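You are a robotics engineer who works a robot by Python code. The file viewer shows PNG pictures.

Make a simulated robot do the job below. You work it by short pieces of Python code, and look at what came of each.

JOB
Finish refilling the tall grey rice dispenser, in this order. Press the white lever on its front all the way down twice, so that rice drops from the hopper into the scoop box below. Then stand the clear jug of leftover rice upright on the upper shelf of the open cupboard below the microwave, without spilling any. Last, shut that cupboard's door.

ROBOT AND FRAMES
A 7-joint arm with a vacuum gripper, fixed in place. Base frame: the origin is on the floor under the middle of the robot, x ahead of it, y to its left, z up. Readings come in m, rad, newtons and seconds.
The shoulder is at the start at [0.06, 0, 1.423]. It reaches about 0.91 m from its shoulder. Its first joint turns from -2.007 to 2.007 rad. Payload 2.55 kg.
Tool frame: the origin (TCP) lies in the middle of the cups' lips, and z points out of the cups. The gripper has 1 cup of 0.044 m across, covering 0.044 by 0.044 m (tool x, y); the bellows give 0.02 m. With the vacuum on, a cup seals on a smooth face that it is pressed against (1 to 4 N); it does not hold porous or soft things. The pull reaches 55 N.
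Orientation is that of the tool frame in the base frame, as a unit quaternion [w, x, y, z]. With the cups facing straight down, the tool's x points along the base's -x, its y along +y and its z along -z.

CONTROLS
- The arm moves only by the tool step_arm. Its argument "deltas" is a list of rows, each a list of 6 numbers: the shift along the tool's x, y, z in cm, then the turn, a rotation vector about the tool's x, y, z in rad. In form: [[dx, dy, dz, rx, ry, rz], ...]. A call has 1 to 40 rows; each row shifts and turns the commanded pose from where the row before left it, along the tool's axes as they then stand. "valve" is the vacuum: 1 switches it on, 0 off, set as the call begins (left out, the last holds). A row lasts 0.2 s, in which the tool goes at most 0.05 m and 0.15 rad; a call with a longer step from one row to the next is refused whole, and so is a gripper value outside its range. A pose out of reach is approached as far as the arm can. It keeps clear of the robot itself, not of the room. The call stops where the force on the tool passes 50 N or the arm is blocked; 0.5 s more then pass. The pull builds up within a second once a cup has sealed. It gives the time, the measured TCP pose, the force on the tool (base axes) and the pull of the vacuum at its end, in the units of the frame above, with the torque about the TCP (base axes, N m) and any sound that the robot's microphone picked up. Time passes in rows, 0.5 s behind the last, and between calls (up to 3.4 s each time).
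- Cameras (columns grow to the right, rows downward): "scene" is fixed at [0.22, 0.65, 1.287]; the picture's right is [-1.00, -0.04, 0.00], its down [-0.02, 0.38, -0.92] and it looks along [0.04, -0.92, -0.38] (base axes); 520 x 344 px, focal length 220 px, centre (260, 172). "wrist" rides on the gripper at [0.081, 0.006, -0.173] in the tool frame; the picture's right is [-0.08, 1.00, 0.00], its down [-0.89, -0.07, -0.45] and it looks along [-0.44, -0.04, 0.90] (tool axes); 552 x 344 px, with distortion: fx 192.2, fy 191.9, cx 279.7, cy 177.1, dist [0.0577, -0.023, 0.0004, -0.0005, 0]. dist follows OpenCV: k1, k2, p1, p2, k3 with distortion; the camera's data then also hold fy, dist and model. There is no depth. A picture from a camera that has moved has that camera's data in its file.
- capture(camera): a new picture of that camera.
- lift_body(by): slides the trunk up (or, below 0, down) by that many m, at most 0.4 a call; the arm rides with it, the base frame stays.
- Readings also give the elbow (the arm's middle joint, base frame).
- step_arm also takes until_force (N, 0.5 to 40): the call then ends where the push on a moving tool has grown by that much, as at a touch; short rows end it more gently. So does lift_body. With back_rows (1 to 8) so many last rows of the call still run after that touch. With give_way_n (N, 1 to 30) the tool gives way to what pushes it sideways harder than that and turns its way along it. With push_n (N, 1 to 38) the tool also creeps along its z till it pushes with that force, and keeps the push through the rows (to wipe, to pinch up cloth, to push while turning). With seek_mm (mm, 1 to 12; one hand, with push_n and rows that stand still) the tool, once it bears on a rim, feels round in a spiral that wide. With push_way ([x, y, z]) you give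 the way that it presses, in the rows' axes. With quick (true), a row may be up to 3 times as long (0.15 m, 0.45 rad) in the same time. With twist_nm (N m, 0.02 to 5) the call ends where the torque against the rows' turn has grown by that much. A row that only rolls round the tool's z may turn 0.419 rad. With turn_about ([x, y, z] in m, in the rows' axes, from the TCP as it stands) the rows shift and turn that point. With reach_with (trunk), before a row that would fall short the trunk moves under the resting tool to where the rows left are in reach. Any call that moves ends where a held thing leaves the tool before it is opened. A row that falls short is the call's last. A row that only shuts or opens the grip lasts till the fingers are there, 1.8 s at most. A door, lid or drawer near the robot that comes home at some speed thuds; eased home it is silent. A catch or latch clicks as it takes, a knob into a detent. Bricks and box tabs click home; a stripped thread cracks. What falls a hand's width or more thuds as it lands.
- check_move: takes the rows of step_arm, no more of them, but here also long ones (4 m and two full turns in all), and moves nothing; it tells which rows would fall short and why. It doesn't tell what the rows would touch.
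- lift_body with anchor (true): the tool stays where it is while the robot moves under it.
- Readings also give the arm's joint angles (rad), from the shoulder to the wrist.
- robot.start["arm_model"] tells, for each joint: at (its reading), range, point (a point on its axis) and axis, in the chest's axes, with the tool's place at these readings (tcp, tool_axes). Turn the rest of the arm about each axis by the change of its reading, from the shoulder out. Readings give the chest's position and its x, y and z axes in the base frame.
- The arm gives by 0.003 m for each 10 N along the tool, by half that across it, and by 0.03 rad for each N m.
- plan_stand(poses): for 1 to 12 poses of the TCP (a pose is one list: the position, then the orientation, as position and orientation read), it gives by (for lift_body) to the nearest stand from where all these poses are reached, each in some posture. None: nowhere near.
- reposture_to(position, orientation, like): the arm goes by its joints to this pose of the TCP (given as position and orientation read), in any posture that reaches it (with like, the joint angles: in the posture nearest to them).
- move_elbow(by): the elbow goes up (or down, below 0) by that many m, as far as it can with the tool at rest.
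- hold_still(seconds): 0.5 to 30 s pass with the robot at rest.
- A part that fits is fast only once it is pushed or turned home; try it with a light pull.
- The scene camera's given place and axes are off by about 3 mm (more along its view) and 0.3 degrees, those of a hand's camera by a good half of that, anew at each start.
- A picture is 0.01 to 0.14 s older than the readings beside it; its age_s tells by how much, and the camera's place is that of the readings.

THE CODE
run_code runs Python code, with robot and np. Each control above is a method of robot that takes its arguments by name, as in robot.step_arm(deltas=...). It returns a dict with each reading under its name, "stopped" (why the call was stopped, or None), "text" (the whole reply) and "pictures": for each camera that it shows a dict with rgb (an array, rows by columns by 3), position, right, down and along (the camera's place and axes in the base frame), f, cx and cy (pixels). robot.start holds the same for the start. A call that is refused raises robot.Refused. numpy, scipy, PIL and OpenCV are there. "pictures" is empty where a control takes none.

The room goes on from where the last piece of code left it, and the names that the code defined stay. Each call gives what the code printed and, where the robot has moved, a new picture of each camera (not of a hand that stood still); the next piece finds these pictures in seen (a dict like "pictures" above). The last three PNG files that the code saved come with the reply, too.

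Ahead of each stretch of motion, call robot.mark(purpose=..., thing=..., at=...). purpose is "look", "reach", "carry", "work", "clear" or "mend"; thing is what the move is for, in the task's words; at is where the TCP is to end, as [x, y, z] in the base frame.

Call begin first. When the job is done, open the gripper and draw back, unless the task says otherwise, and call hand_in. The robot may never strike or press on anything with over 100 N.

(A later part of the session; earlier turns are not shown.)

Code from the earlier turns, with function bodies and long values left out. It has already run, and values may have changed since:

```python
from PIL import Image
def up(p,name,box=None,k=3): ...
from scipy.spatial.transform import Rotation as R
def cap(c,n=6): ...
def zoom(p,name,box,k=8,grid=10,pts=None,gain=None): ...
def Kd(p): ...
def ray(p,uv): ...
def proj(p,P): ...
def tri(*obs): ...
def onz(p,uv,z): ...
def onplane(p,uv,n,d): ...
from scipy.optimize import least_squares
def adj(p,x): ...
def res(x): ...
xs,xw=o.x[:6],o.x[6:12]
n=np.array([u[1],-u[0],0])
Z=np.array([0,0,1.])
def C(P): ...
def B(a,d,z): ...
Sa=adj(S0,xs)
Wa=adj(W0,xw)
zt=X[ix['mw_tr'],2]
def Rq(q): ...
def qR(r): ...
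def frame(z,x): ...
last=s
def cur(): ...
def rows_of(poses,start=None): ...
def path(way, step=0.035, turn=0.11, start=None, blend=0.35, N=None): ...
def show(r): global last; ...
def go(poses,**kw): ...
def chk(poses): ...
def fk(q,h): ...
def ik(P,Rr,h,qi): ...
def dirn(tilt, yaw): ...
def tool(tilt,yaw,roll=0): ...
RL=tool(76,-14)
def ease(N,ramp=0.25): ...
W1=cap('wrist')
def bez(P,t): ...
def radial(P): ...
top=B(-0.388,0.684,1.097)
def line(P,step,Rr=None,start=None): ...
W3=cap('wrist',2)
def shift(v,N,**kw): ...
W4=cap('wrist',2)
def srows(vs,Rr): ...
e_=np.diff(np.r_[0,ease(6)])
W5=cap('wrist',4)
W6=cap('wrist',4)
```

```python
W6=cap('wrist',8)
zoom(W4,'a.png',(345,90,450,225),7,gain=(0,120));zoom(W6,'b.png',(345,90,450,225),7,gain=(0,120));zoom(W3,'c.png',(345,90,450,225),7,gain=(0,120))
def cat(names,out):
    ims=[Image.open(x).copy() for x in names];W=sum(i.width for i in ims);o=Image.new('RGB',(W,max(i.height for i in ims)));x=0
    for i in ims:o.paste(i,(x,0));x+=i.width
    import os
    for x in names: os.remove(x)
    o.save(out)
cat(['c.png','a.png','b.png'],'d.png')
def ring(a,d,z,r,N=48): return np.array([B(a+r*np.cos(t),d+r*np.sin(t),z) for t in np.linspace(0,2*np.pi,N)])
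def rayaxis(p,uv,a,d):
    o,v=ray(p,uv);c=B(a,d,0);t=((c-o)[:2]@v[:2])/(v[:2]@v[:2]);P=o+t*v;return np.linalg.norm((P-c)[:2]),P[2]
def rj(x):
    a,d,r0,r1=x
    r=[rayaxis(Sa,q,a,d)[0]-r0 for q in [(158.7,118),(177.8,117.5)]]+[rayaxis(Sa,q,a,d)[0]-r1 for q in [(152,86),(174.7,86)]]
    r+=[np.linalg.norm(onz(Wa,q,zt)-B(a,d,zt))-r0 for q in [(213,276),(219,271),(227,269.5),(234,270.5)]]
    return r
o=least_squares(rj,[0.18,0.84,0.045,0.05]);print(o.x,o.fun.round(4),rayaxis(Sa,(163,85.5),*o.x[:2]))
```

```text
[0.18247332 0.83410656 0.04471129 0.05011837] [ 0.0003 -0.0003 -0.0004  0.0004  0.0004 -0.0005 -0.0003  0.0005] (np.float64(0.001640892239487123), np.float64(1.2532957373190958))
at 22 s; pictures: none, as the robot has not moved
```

View /workdir/runs/start0/d.png

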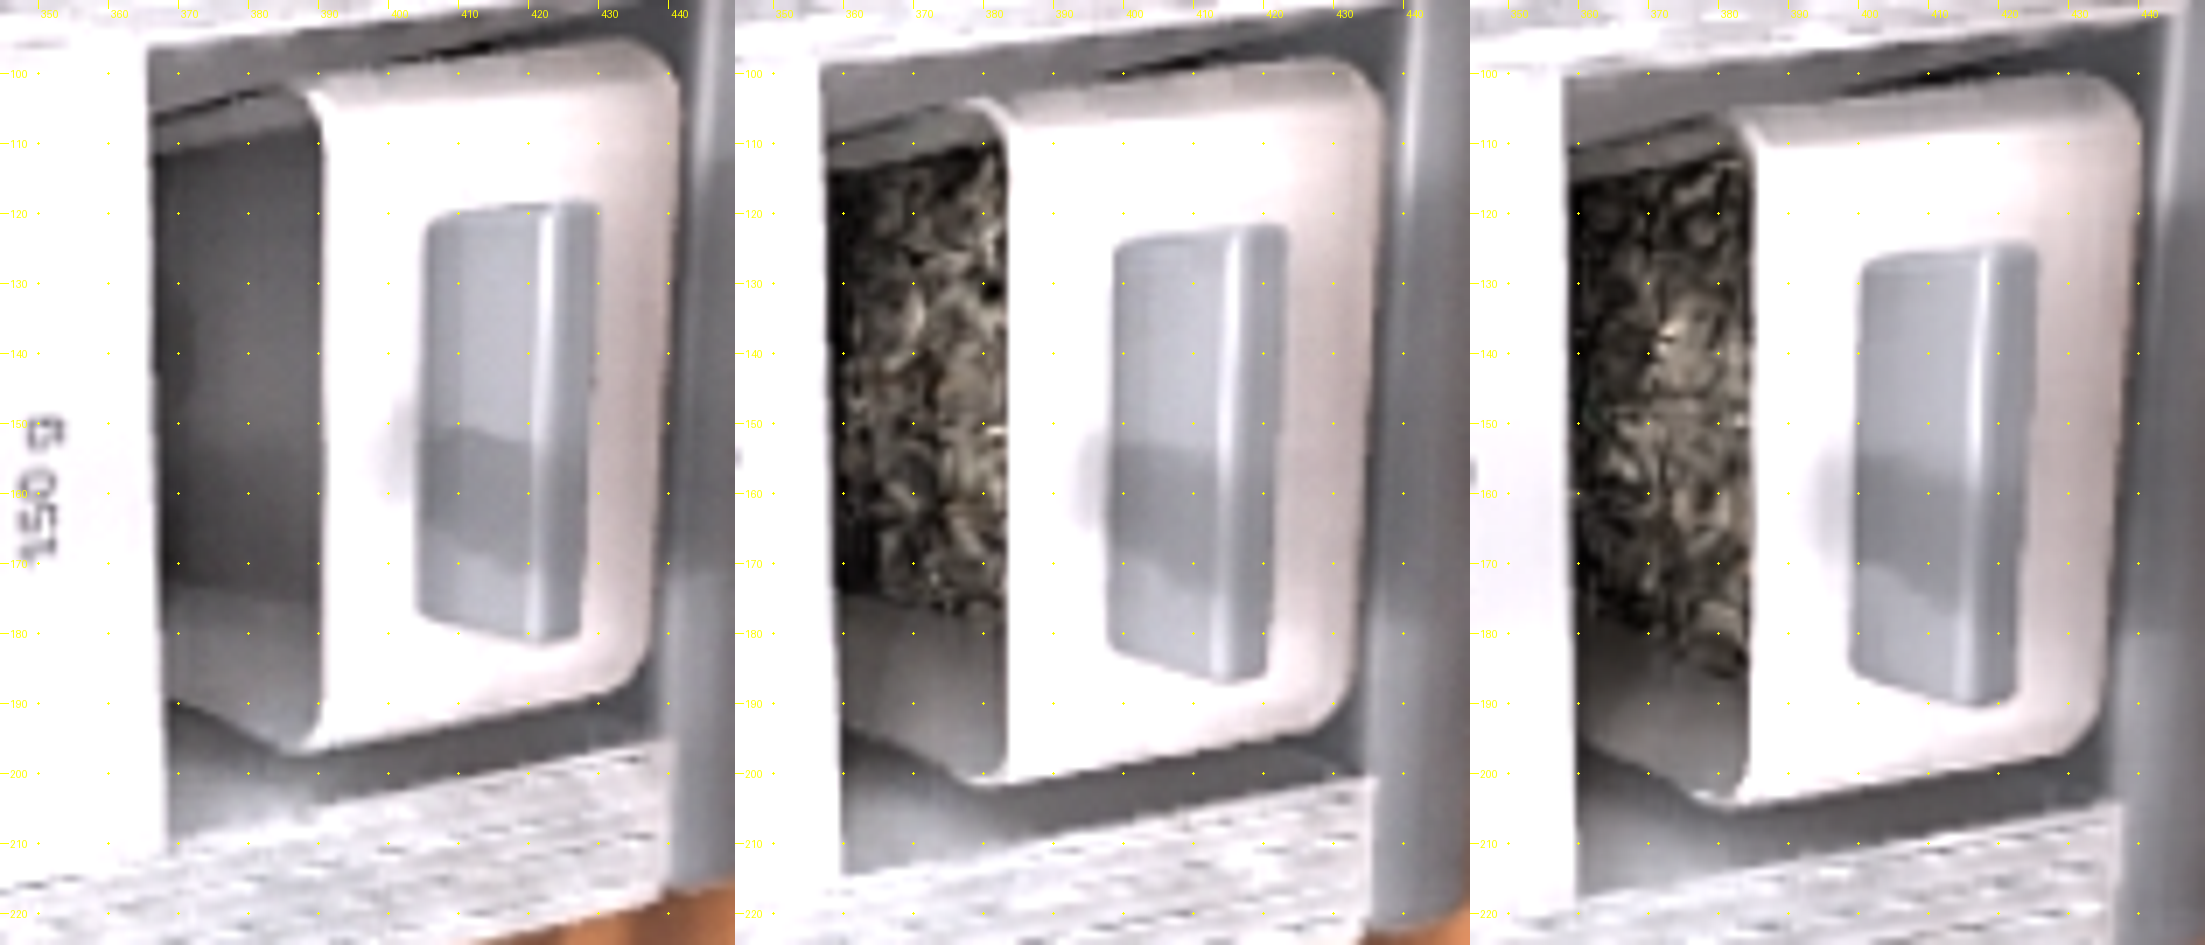

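```python
st=(B(-0.392,0.687,1.034),frame(B(-0.2395,0.948,-0.2095),B(-0.970,-0.242,0.0135)))
RJ=tool(91,6)
prej=B(0.168,0.695,1.192)
from scipy.spatial.transform import Slerp
pp=[(B(-0.392,d,z),st[1]) for d,z in [(0.687,1.039),(0.686,1.051),(0.685,1.066),(0.684,1.082),(0.681,1.097)]]
sl=Slerp([0,1],R.concatenate([st[1],RJ]))
def arc(P,ts):
    tt=np.linspace(0,1,400);Q=np.array([bez(P,t) for t in tt]);L=np.r_[0,np.cumsum(np.linalg.norm(np.diff(Q,axis=0),axis=1))]
    return [bez(P,np.interp(t*L[-1],L,tt)) for t in ts]
v=np.array([1.6,2.0,2.6,3.2,3.8]+[4.2]*9+[3.7,3.0,2.3,1.5,0.6]);ts=np.cumsum(v)/v.sum();ts[-1]=1
pp+=[(P,sl(t)) for P,t in zip(arc([pp[-1][0],B(-0.385,0.61,1.17),B(0.05,0.60,1.195),prej],ts),ts)]
rw=rows_of(pp,st);print(np.array([C(p) for p,r in pp]).round(3).tolist())
txt=robot.check_move(deltas=rw)['text'];print(txt)
if 'every row' in txt:
    robot.mark(purpose='reach',thing='clear jug of leftover rice',at=prej.tolist())
    show(robot.step_arm(deltas=rw))
    W7=cap('wrist');S7=cap('scene')
    zoom(W7,'a.png',(190,60,400,260),6)
    zoom(S7,'b.png',(130,60,300,170),8)
```

```text
[[-0.392, 0.687, 1.039], [-0.392, 0.686, 1.051], [-0.392, 0.685, 1.066], [-0.392, 0.684, 1.082], [-0.392, 0.681, 1.097], [-0.388, 0.671, 1.108], [-0.376, 0.66, 1.119], [-0.355, 0.65, 1.13], [-0.327, 0.642, 1.14], [-0.292, 0.635, 1.15], [-0.253, 0.63, 1.158], [-0.212, 0.627, 1.165], [-0.172, 0.626, 1.171], [-0.132, 0.626, 1.176], [-0.091, 0.628, 1.18], [-0.05, 0.631, 1.183], [-0.01, 0.636, 1.186], [0.03, 0.642, 1.189], [0.07, 0.652, 1.19], [0.104, 0.662, 1.192], [0.131, 0.673, 1.192], [0.151, 0.683, 1.192], [0.163, 0.691, 1.192], [0.168, 0.695, 1.192]]
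every row is in reach
t 27.8 stop None | adz [0.1691 0.697  1.1946] z [0.1024 0.9946 0.0177] x [-0.9947  0.1024 -0.001 ] | F [-0.6 -0.4 -0.3] M [ 0.02 -0.01 -0.01] pull 0.0
  q [0.539, 0.466, 0.325, 1.834, 0.159, -1.077, -1.646] elbow [0.093  0.2415 1.4478] chest [-0.0002, 0.0003, 1.2227]
   ["joints allow a turn about the tool's z of: [4.538, -1.222]"]
at 28 s; pictures: scene, wrist, a.png, b.png
```

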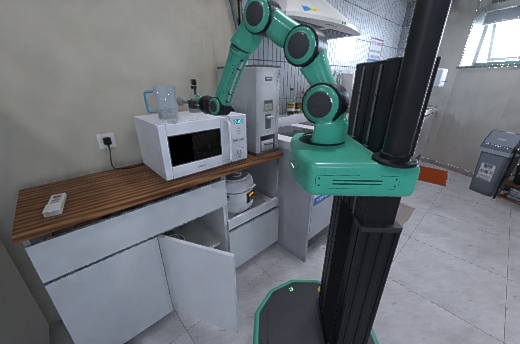

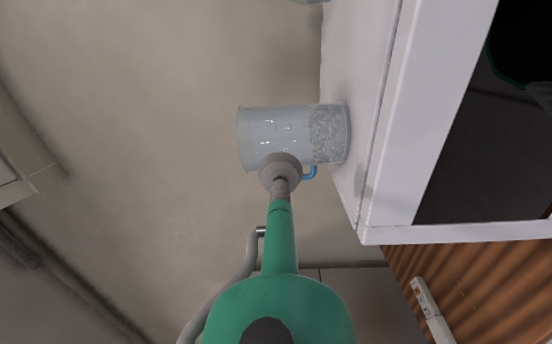

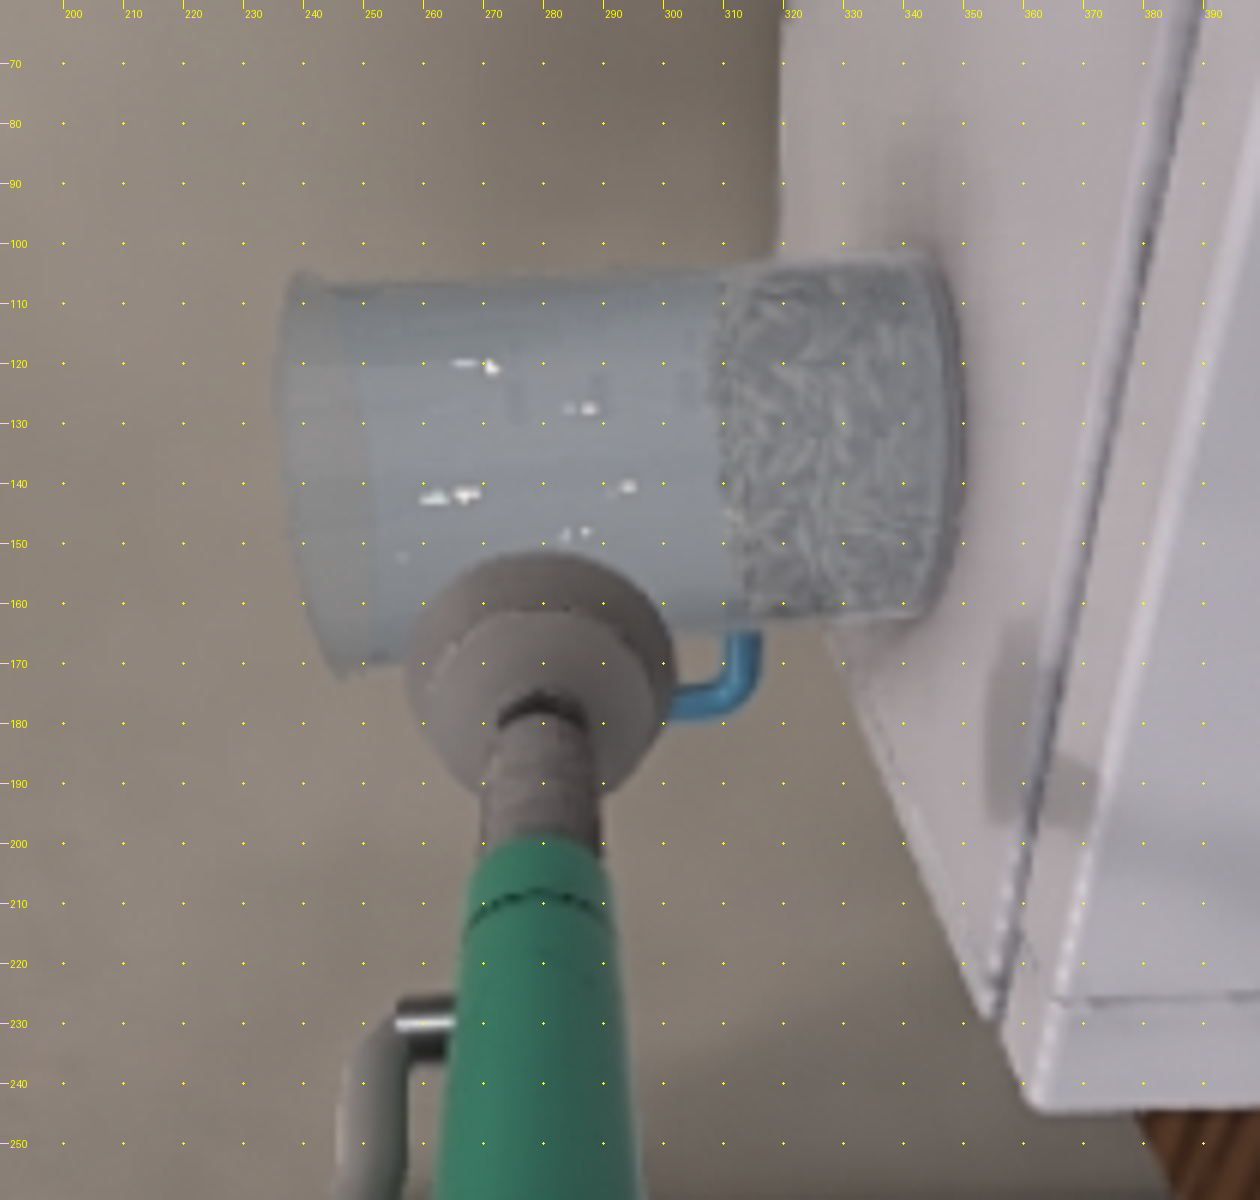

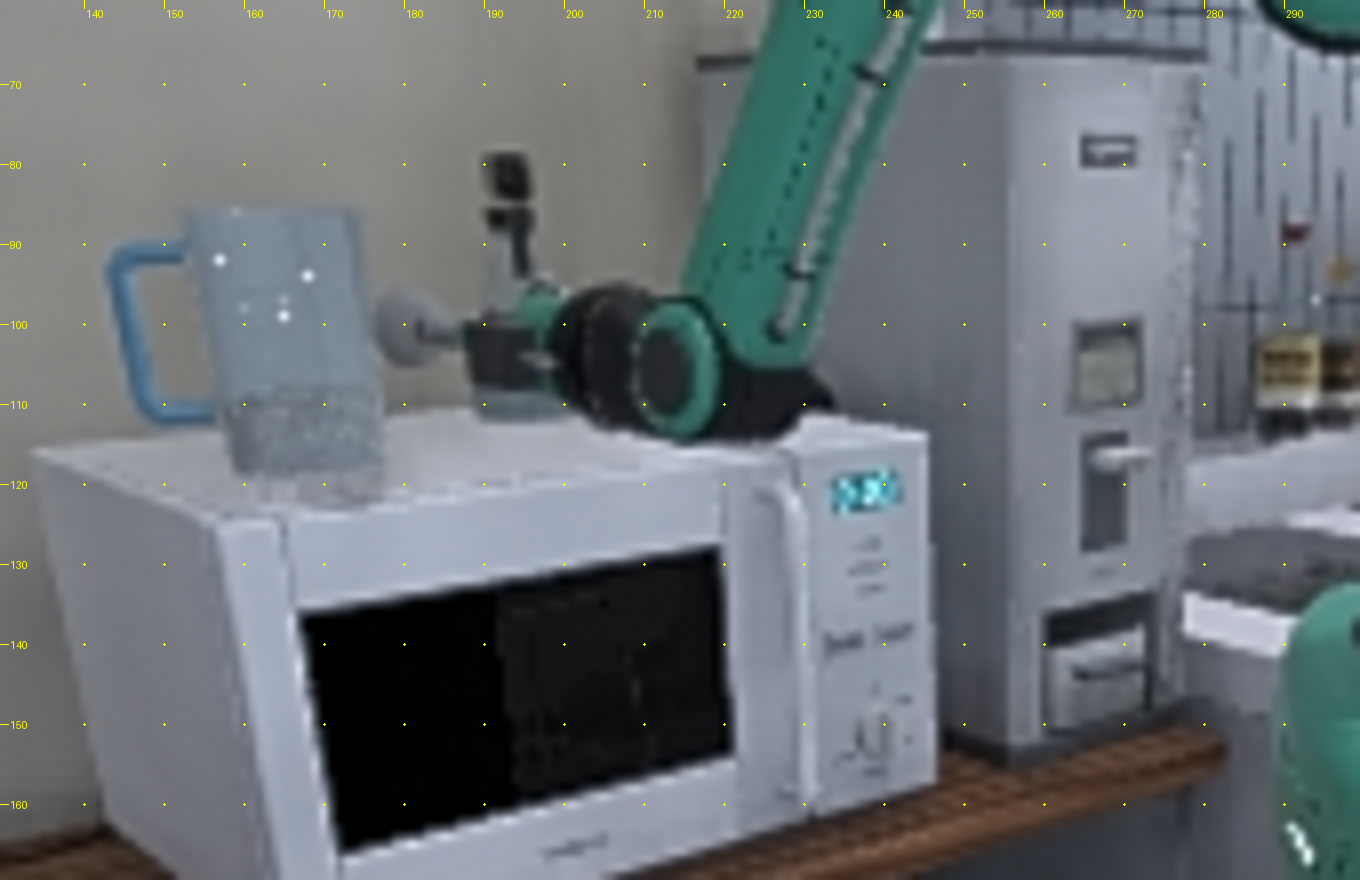

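```python
W7a=adj(W7,xw)
def rj(x):
    a,d,r0,k,z0=x
    def e(p,q):
        rr,z=rayaxis(p,q,a,d);return rr-(r0+k*(z-z0))
    r=[e(Sa,q)*.6 for q in [(158.7,118),(177.8,117.5),(153.7,95),(175.6,95)]]
    r+=[(np.linalg.norm(onz(Wa,q,z0)-B(a,d,z0))-r0)*.6 for q in [(213,276),(219,271),(227,269.5),(234,270.5)]]
    r+=[e(W7a,q) for q in [(250,106),(280,104.3),(310,103),(335,101.7),(253,170),(305,165.2),(322,163.7),(338,162.3)]]
    r+=[(np.linalg.norm(onz(W7a,q,z0)-B(a,d,z0))-r0+.002)*.3 for q in [(350,130),(349,118),(349,146)]]
    return r
o=least_squares(rj,[0.18,0.84,0.045,0.03,1.098]);print(o.x.round(4),o.fun.round(4));J=o.x
print('top',rayaxis(W7a,(246,172.5),*J[:2]),rayaxis(W7a,(239,104.5),*J[:2]))
P,e=tri((W7a,(312,175)),(Sa,(148.3,110.3)));print('handle',C(P),e,C(P)[:2]-J[:2])
P,e=tri((W7a,(362,244.5)),(Sa,(156.5,124.5)));print('mw corner',C(P),e)
print(proj(Sa,last['position']))
zoom(W7,'e.png',(220,85,370,195),8,pts=proj(W7a,np.vstack([ring(J[0],J[1],J[4]+z,J[2]+J[3]*z) for z in (0,0.095,0.155)])))
```

```text
[0.1845 0.8318 0.0459 0.0318 1.0973] [-0.0014 -0.0004 -0.0009  0.0003  0.0012 -0.0005 -0.0014 -0.0017  0.0001
  0.0005  0.     -0.0002 -0.0003  0.0003  0.0006  0.001   0.0011  0.0008
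  0.0011]
top (np.float64(0.053486661383185474), np.float64(1.2529285489703412)) (np.float64(0.0536387030774197), np.float64(1.251714438504343))
handle [0.2681 0.8427 1.1422] [array([-1.5,  0. ]), array([0.2, 0.6])] [0.08355855 0.01093025]
mw corner [0.2883 0.7002 1.098 ] [array([-2.6, -0.1]), array([0.3, 0.7])]
[[180.39931891 100.17873251]]
at 28 s; pictures: e.png
```

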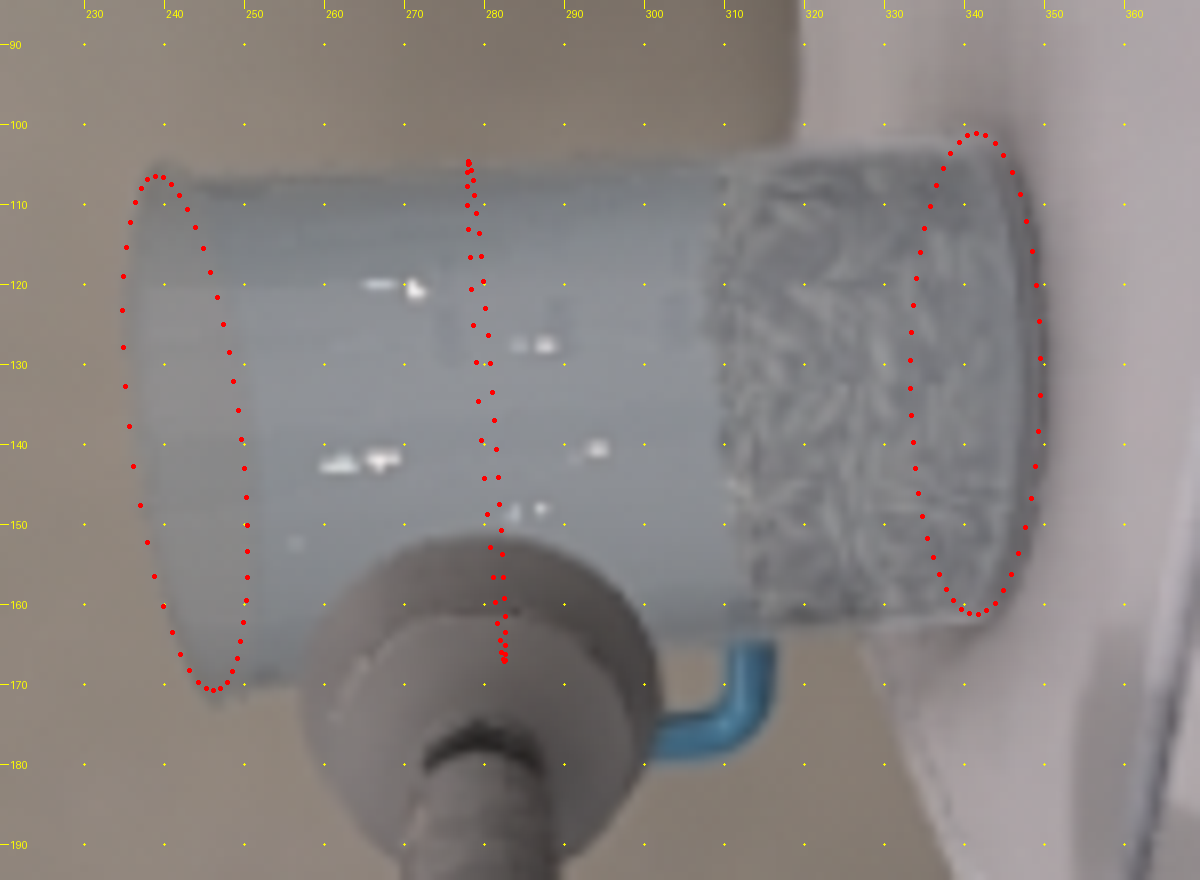

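```python
RJ=tool(91.5,6.5);ax=dirn(90,6.5);zg=1.178
gp=B(J[0],J[1],zg)-0.0485*ax
robot.mark(purpose='reach',thing='clear jug of leftover rice',at=(gp+0.005*ax).tolist())
p0,r0=cur();sl=Slerp([0,1],R.concatenate([r0,RJ]))
ts=ease(6)
pp=[(bez([p0,gp-0.045*ax,gp-0.008*ax],t),sl(t)) for t in ts]+[(gp+k*ax,RJ) for k in (-0.004,-0.001,0.001,0.003,0.005)]
go(pp,valve=1)
W8=cap('wrist',3);zoom(W8,'f.png',(190,90,420,270),5)
```

```text
t 31.1 stop None | adz [0.1794 0.7857 1.1759] z [0.1137 0.9932 0.0234] x [-9.935e-01  1.137e-01  3.000e-04] | F [-0.1 -0.  -2.7] M [ 0.14 -0.04 -0.04] pull 54.8
  q [0.567, 0.775, 0.232, 1.445, 0.133, -0.906, -1.655] elbow [0.1001 0.298  1.3878] chest [-0.004, 0.0035, 1.2227]
   ["joints allow a turn about the tool's z of: [4.538, -1.222]"]
at 31 s; pictures: scene, wrist, f.png
```

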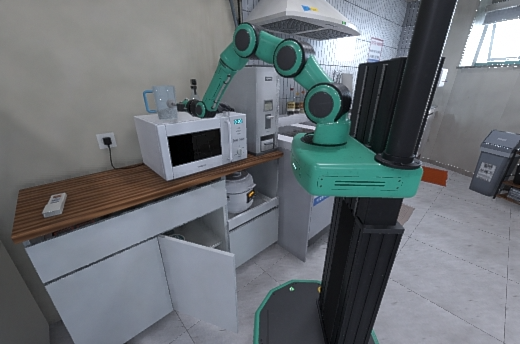

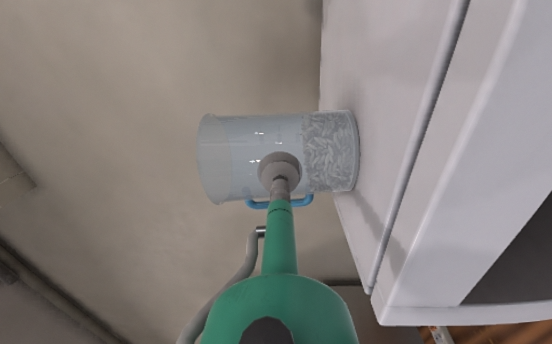

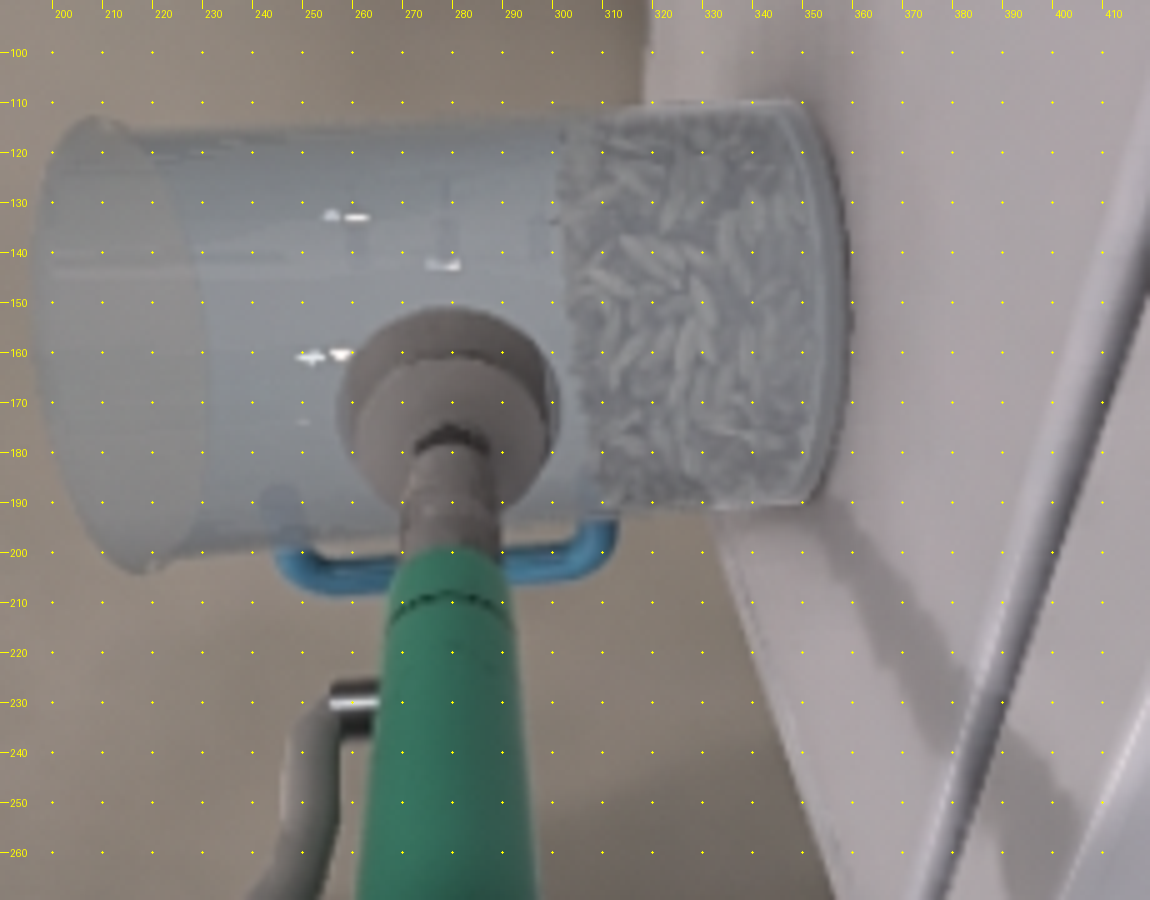

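```python
gpos,gR=cur()
h=last['chest position'][2];qa=np.array(last['joint angles'])
for a,d,z,yaw in [(0.10,0.51,1.21,6.5),(0.10,0.51,1.12,6.5),(0.10,0.51,1.03,6.5),(0.10,0.49,1.21,6.5)]:
    Rr=tool(91.5,yaw)
    pp=path([(gpos+0.035*Z,RJ),(B(0.115,0.55,1.21),Rr),(B(a,d,z),Rr)])
    print(a,d,z,ik(B(a,d,z),Rr,h,qa)[0].round(2));chk(pp)
W1a=adj(W1,xw)
zoom(W1,'g.png',(200,95,350,230),8,gain='auto')
zoom(S7,'h.png',(150,195,240,265),14,gain=(0,150))
```

```text
0.1 0.51 1.21 [ 0.65  0.03  0.4   2.52  0.02 -1.41 -1.58]
12 every row is in reach
0.1 0.51 1.12 [ 0.65  0.34  0.62  2.3   0.02 -1.72 -1.57]
14 every row is in reach
0.1 0.51 1.03 [ 0.65  0.65  0.77  2.02  0.02 -1.89 -1.56]
16 every row is in reach
0.1 0.49 1.21 [ 0.63 -0.03  0.44  2.57  0.04 -1.43 -1.58]
13 every row is in reach
at 31 s; pictures: scene, wrist, g.png, h.png
```

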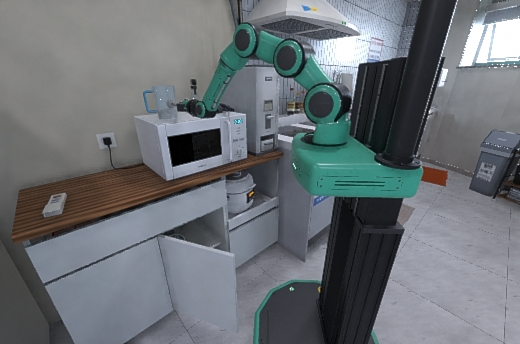

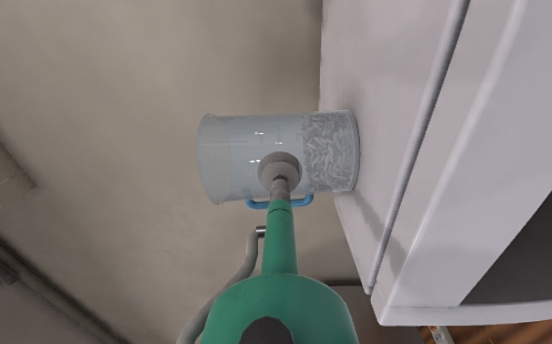

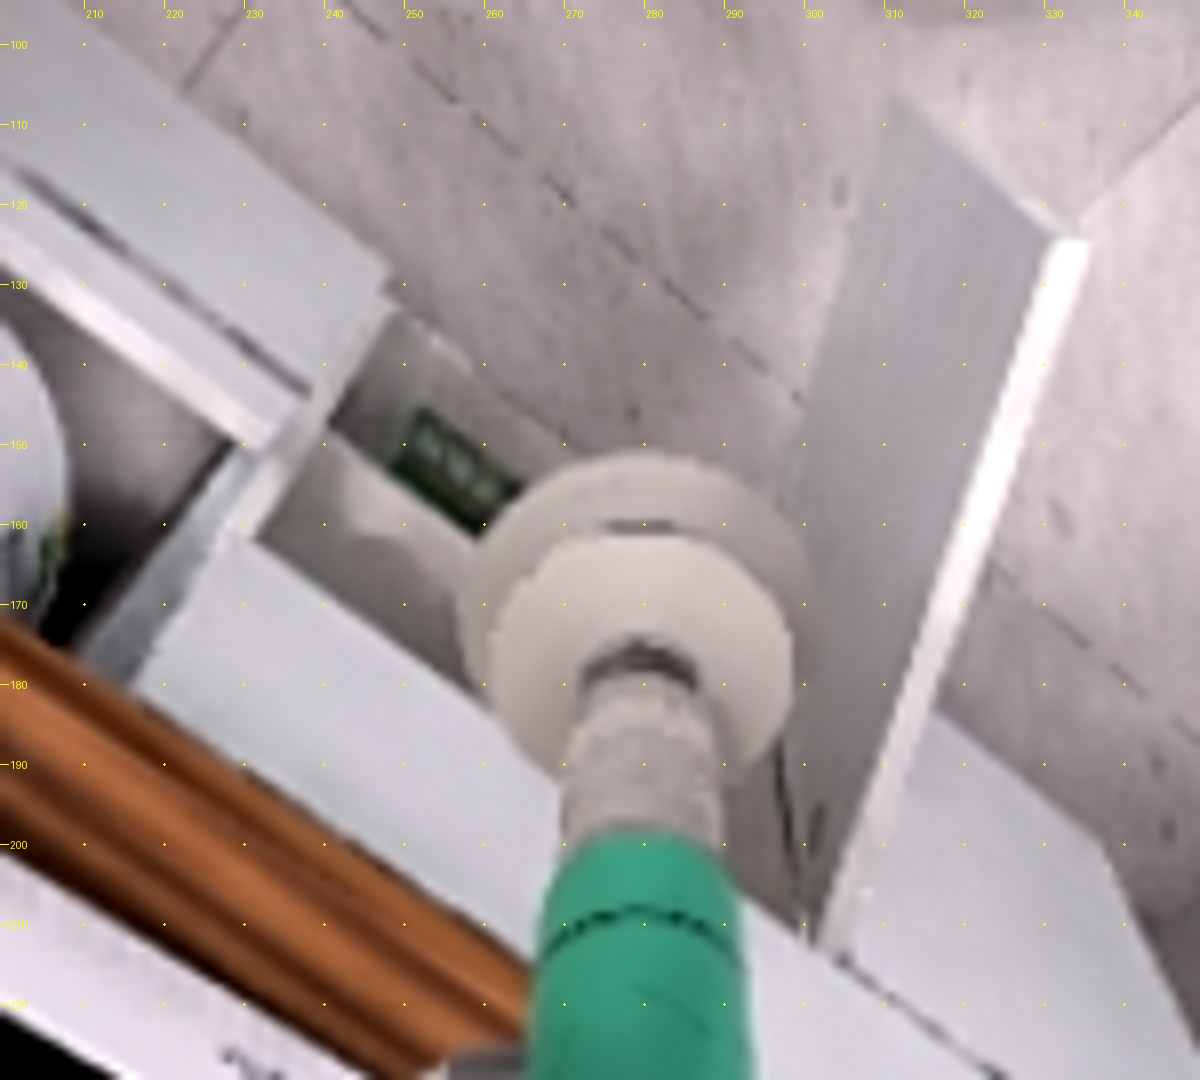

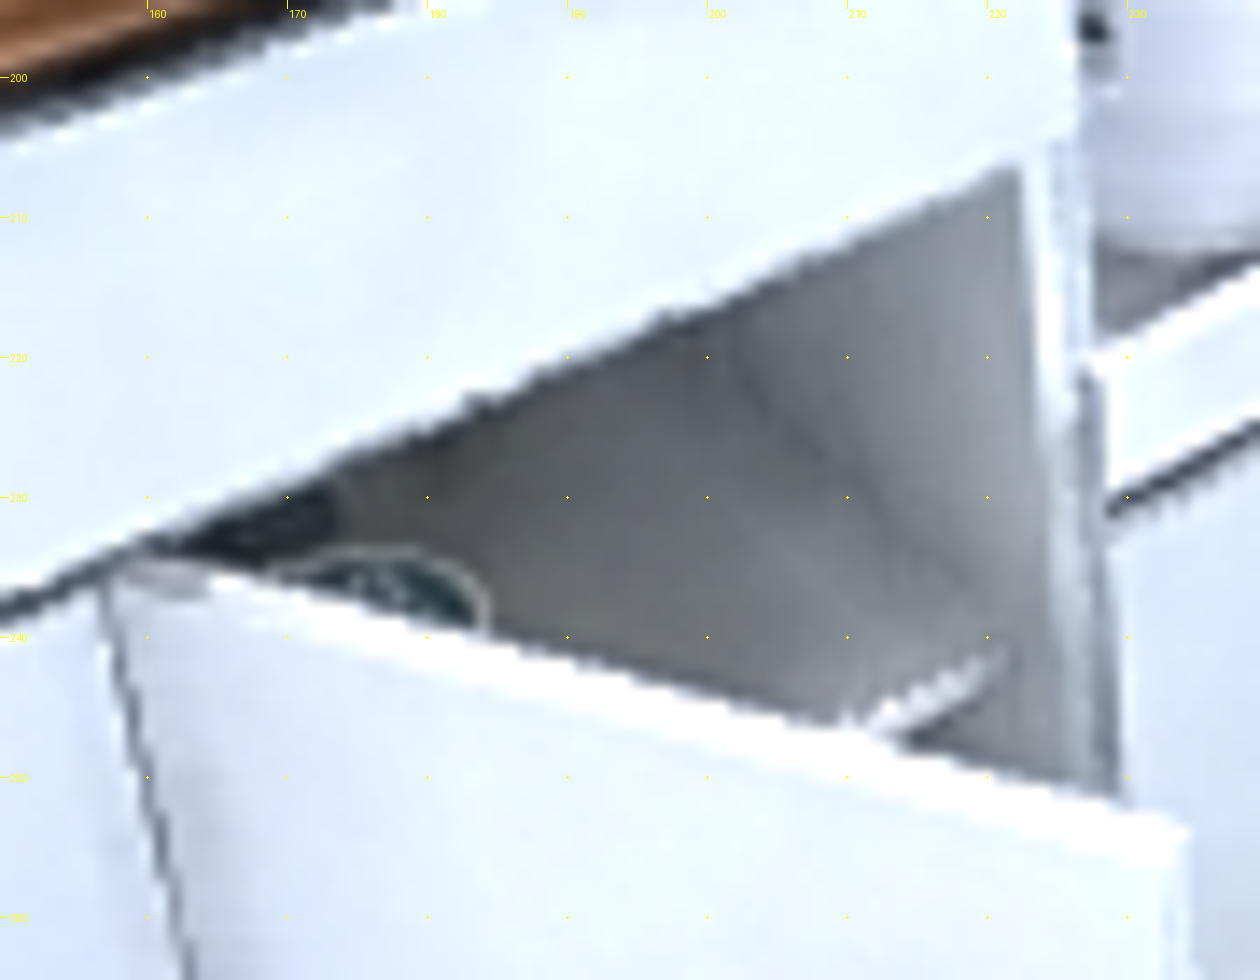

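```python
out=B(0.10,0.51,1.15)
robot.mark(purpose='carry',thing='clear jug of leftover rice',at=out.tolist())
pp=path([(gpos+0.04*Z-0.01*ax,RJ),(B(0.108,0.525,1.215),RJ),(out,RJ)],step=0.028)
print(np.array([C(p) for p,r in pp]).round(3).tolist())
go(pp)
W9=cap('wrist',4);S9=cap('scene',4);zoom(W9,'f.png',(190,60,552,300),4);zoom(S9,'h.png',(130,50,330,200),6)
```

```text
[[0.179, 0.784, 1.181], [0.178, 0.78, 1.196], [0.175, 0.766, 1.21], [0.169, 0.744, 1.216], [0.162, 0.717, 1.216], [0.154, 0.691, 1.216], [0.147, 0.664, 1.216], [0.14, 0.638, 1.215], [0.132, 0.612, 1.215], [0.125, 0.585, 1.215], [0.117, 0.559, 1.215], [0.111, 0.536, 1.21], [0.106, 0.522, 1.194], [0.103, 0.515, 1.171], [0.101, 0.511, 1.155], [0.1, 0.51, 1.15]]
t 34.7 stop None | adz [0.0983 0.5115 1.1501] z [0.1212 0.9921 0.0316] x [-0.9926  0.1212  0.0029] | F [ 0.9  0.4 -3.1] M [ 0.15 -0.04 -0.05] pull 54.8
  q [0.672, 0.187, 0.651, 2.302, -0.009, -1.597, -1.571] elbow [0.0591 0.2122 1.4553] chest [-0.0055, 0.0056, 1.2235]
   ["joints allow a turn about the tool's z of: [4.538, -1.396]"]
at 35 s; pictures: scene, wrist, f.png, h.png
```

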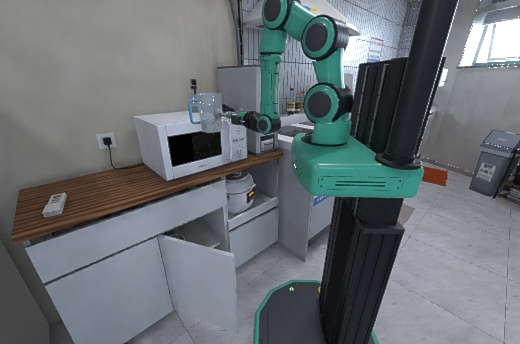

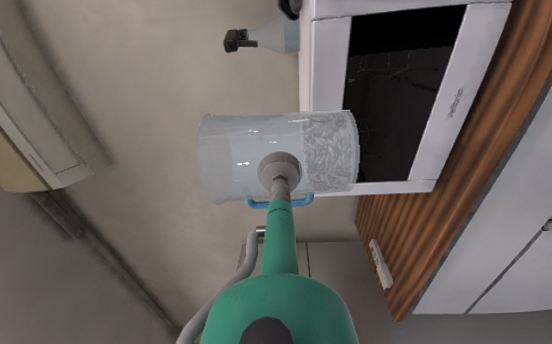

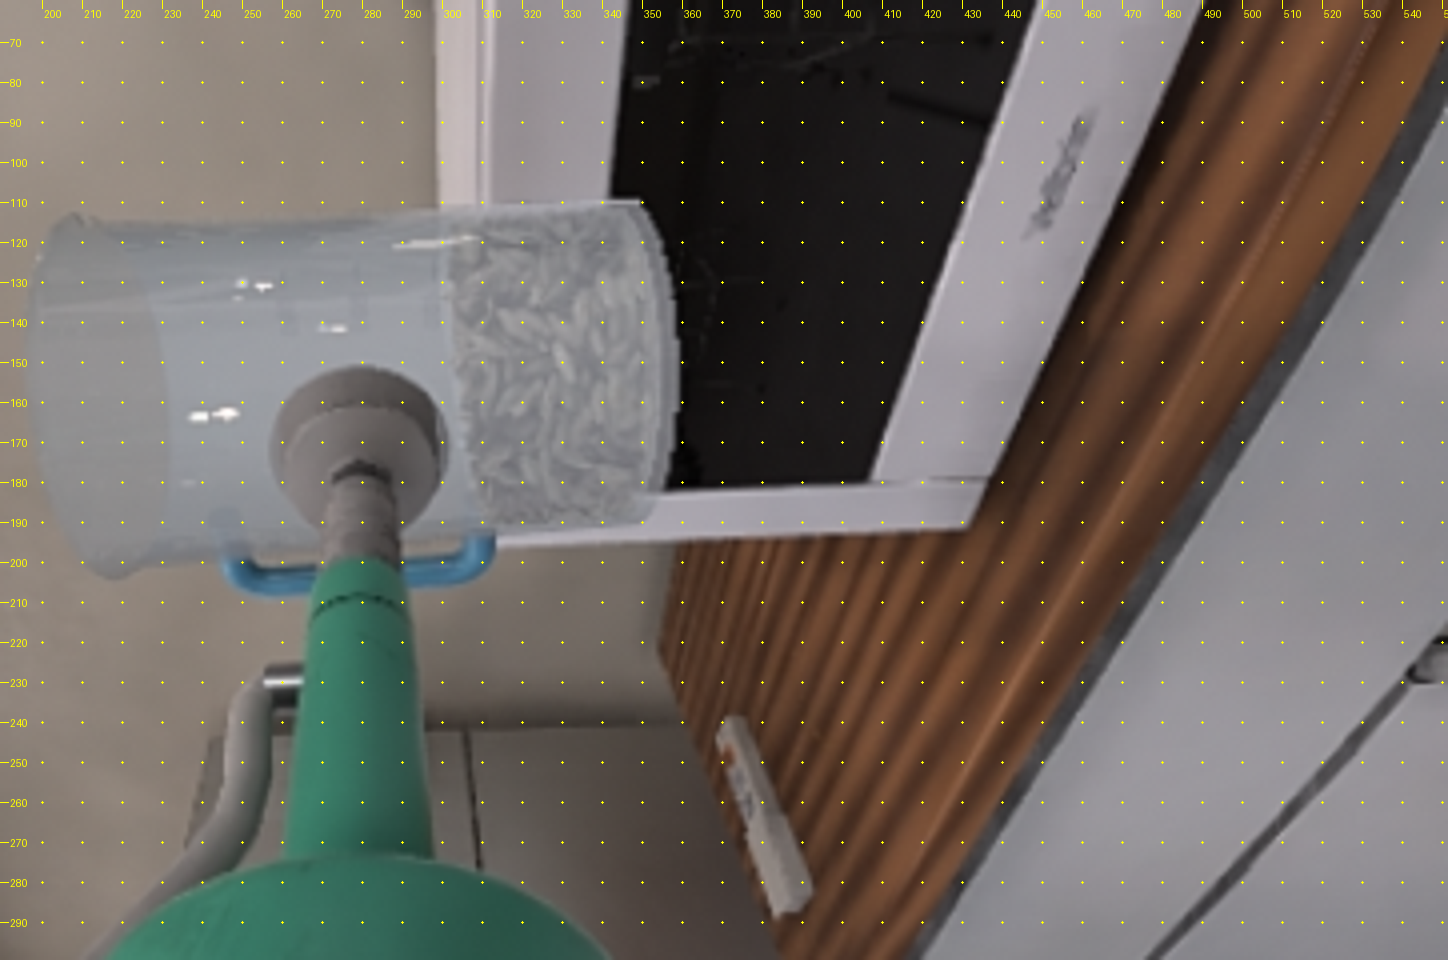

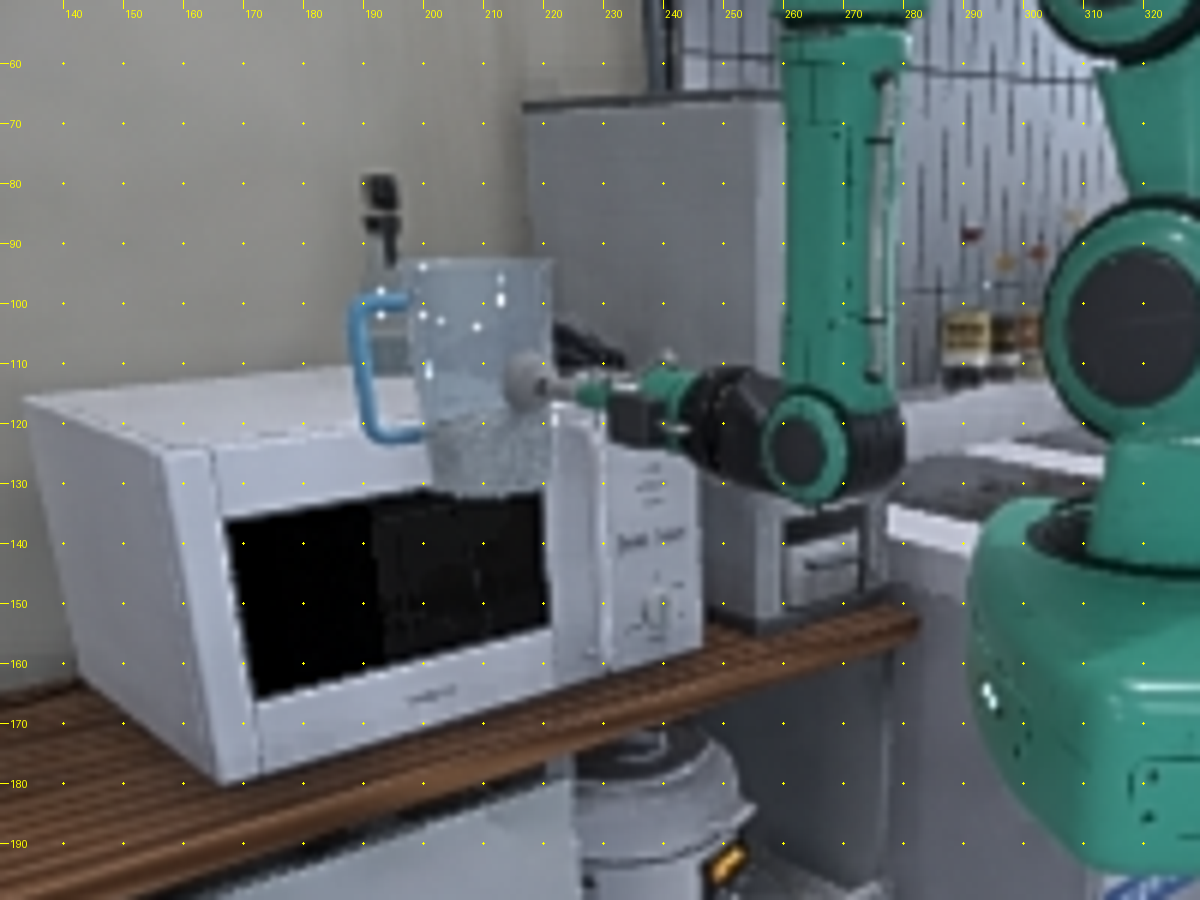

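```python
W9a=adj(W9,xw)
ce=[C(onz(W9a,q,0.80)) for q in [(461,222),(430,280),(520,112)]];print(ce)
if min(c[1] for c in ce)>0.632:
    robot.mark(purpose='carry',thing='clear jug of leftover rice',at=B(0.10,0.51,0.42).tolist())
    show(robot.lift_body(by=-0.4))
    W10=cap('wrist',6);S10=cap('scene',4);zoom(W10,'f.png',(300,0,552,344),4,gain='auto')
```

```text
[array([0.3242, 0.6428, 0.8   ]), array([0.5257, 0.6351, 0.8   ]), array([0.1055, 0.6507, 0.8   ])]
t 39.9 stop None | adz [0.099  0.5111 0.75  ] z [0.1212 0.9921 0.0316] x [-0.9926  0.1212  0.0029] | F [-0.9 -0.2 -3.5] M [ 0.16 -0.01  0.  ] pull 55.4
  q [0.668, 0.14, 0.709, 2.281, -0.005, -1.587, -1.571] elbow [0.0617 0.2038 1.0593] chest [-0.0016, 0.0029, 0.8244]
at 40 s; pictures: scene, wrist, f.png
```

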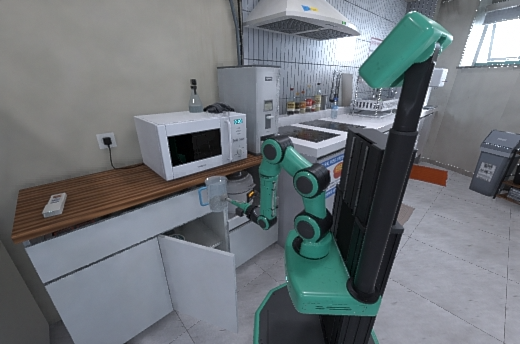

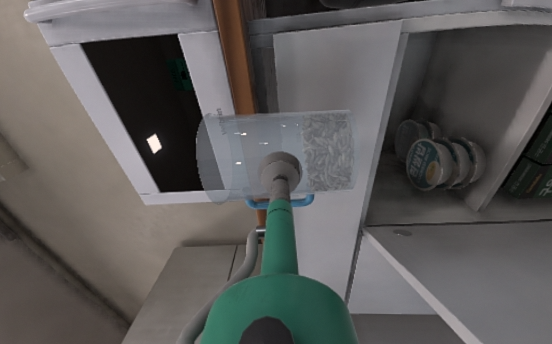

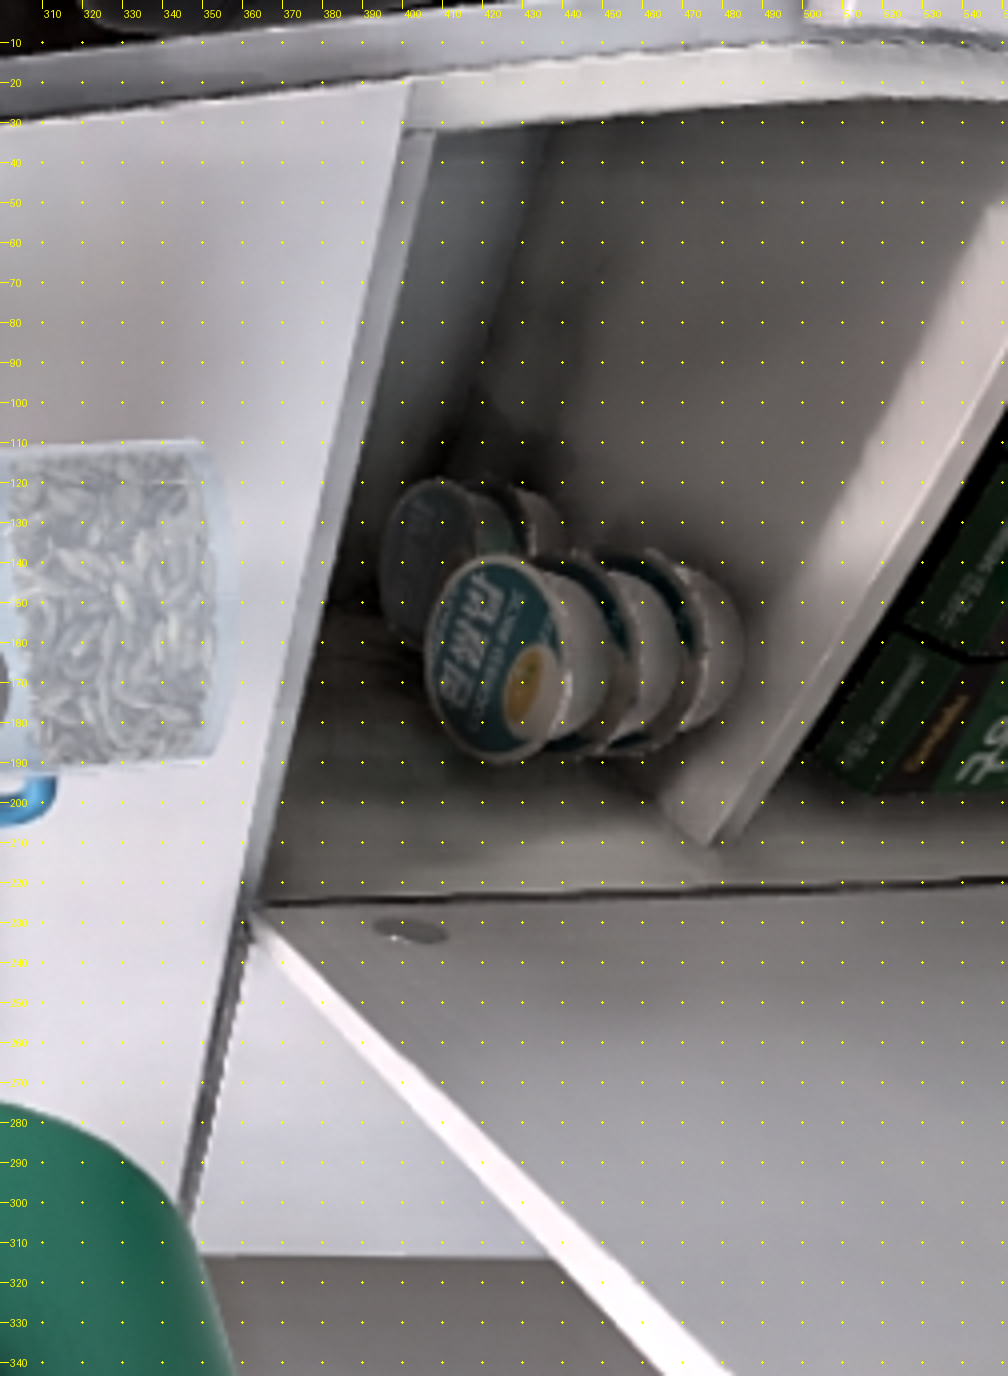

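```python
W10a=adj(W10,xw)
def aline(obs):
    # line parallel to u: find (d,z)
    A=[];b=[]
    for p,q in obs:
        o,v=ray(p,q);o=np.array([o@n,o[2]]);v=np.array([v@n,v[2]]);m=np.array([-v[1],v[0]])/np.linalg.norm(v);A.append(m);b.append(m@o)
    x=np.linalg.lstsq(np.array(A),np.array(b),rcond=None)[0];return x.round(4),(np.array(A)@x-b).round(4)
print('shelf edge',aline([(W10a,(477.5,210.5)),(W10a,(512,146)),(W10a,(548,78)),(Sa,(211,245.3)),(Sa,(220,240.8))]))
print('drawer bottom',aline([(W10a,(399.5,33)),(W10a,(360,220)),(Sa,(200,216.3)),(Sa,(180,225)),(W1a,(245,170.5))]))
print('bowl top',[C(tri((W10a,(423,164)),(Sa,(176.5,238.5)))[0])],tri((W10a,(423,164)),(Sa,(176.5,238.5)))[1])
print('door top',[C(onz(W10a,q,0.578)) for q in [(364,228),(483,343),(465,343),(420,283),(420,297)]],[C(onz(W1a,q,0.578)) for q in [(330.5,124),(335.5,124.5)]])
print('right wall',[C(onplane(W10a,q,n,0.69)) for q in [(408,32),(500,24.5)]])
```

```text
shelf edge (array([0.7086, 0.3139]), array([ 0.0056, -0.0022, -0.0043, -0.0007,  0.0016]))
drawer bottom (array([0.6591, 0.5931]), array([-0.0022, -0.0003,  0.0017,  0.0017, -0.001 ]))
bowl top [array([0.2652, 0.7817, 0.4183])] [array([-2.1, -0.5]), array([0.2, 0.7])]
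door top [array([0.3596, 0.665 , 0.578 ]), array([0.231 , 0.4196, 0.578 ]), array([0.2556, 0.4273, 0.578 ]), array([0.2725, 0.4952, 0.578 ]), array([0.2899, 0.4862, 0.578 ])] [array([0.1828, 0.3239, 0.578 ]), array([0.1976, 0.3138, 0.578 ])]
right wall [array([-0.0043,  0.69  ,  0.57  ]), array([-0.0039,  0.69  ,  0.45  ])]
at 40 s; pictures: none, as the robot has not moved
```

```python
show(robot.lift_body(by=-0.32))
W11=cap('wrist',8);S11=cap('scene',6);zoom(W11,'f.png',(130,0,460,300),4,gain='auto');zoom(S11,'h.png',(140,170,320,344),6,gain='auto')
```

```text
t 45.3 stop None | adz [0.0984 0.5122 0.4293] z [0.12   0.9924 0.0285] x [-0.9928  0.1199  0.0029] | F [-1.1  0.6 -3.8] M [ 0.13 -0.04 -0.08] pull 55.2
  q [0.668, 0.126, 0.731, 2.272, -0.005, -1.588, -1.573] elbow [0.0595 0.2034 0.737 ] chest [-0.0003, 0.001, 0.5058]
at 45 s; pictures: scene, wrist, f.png, h.png
```

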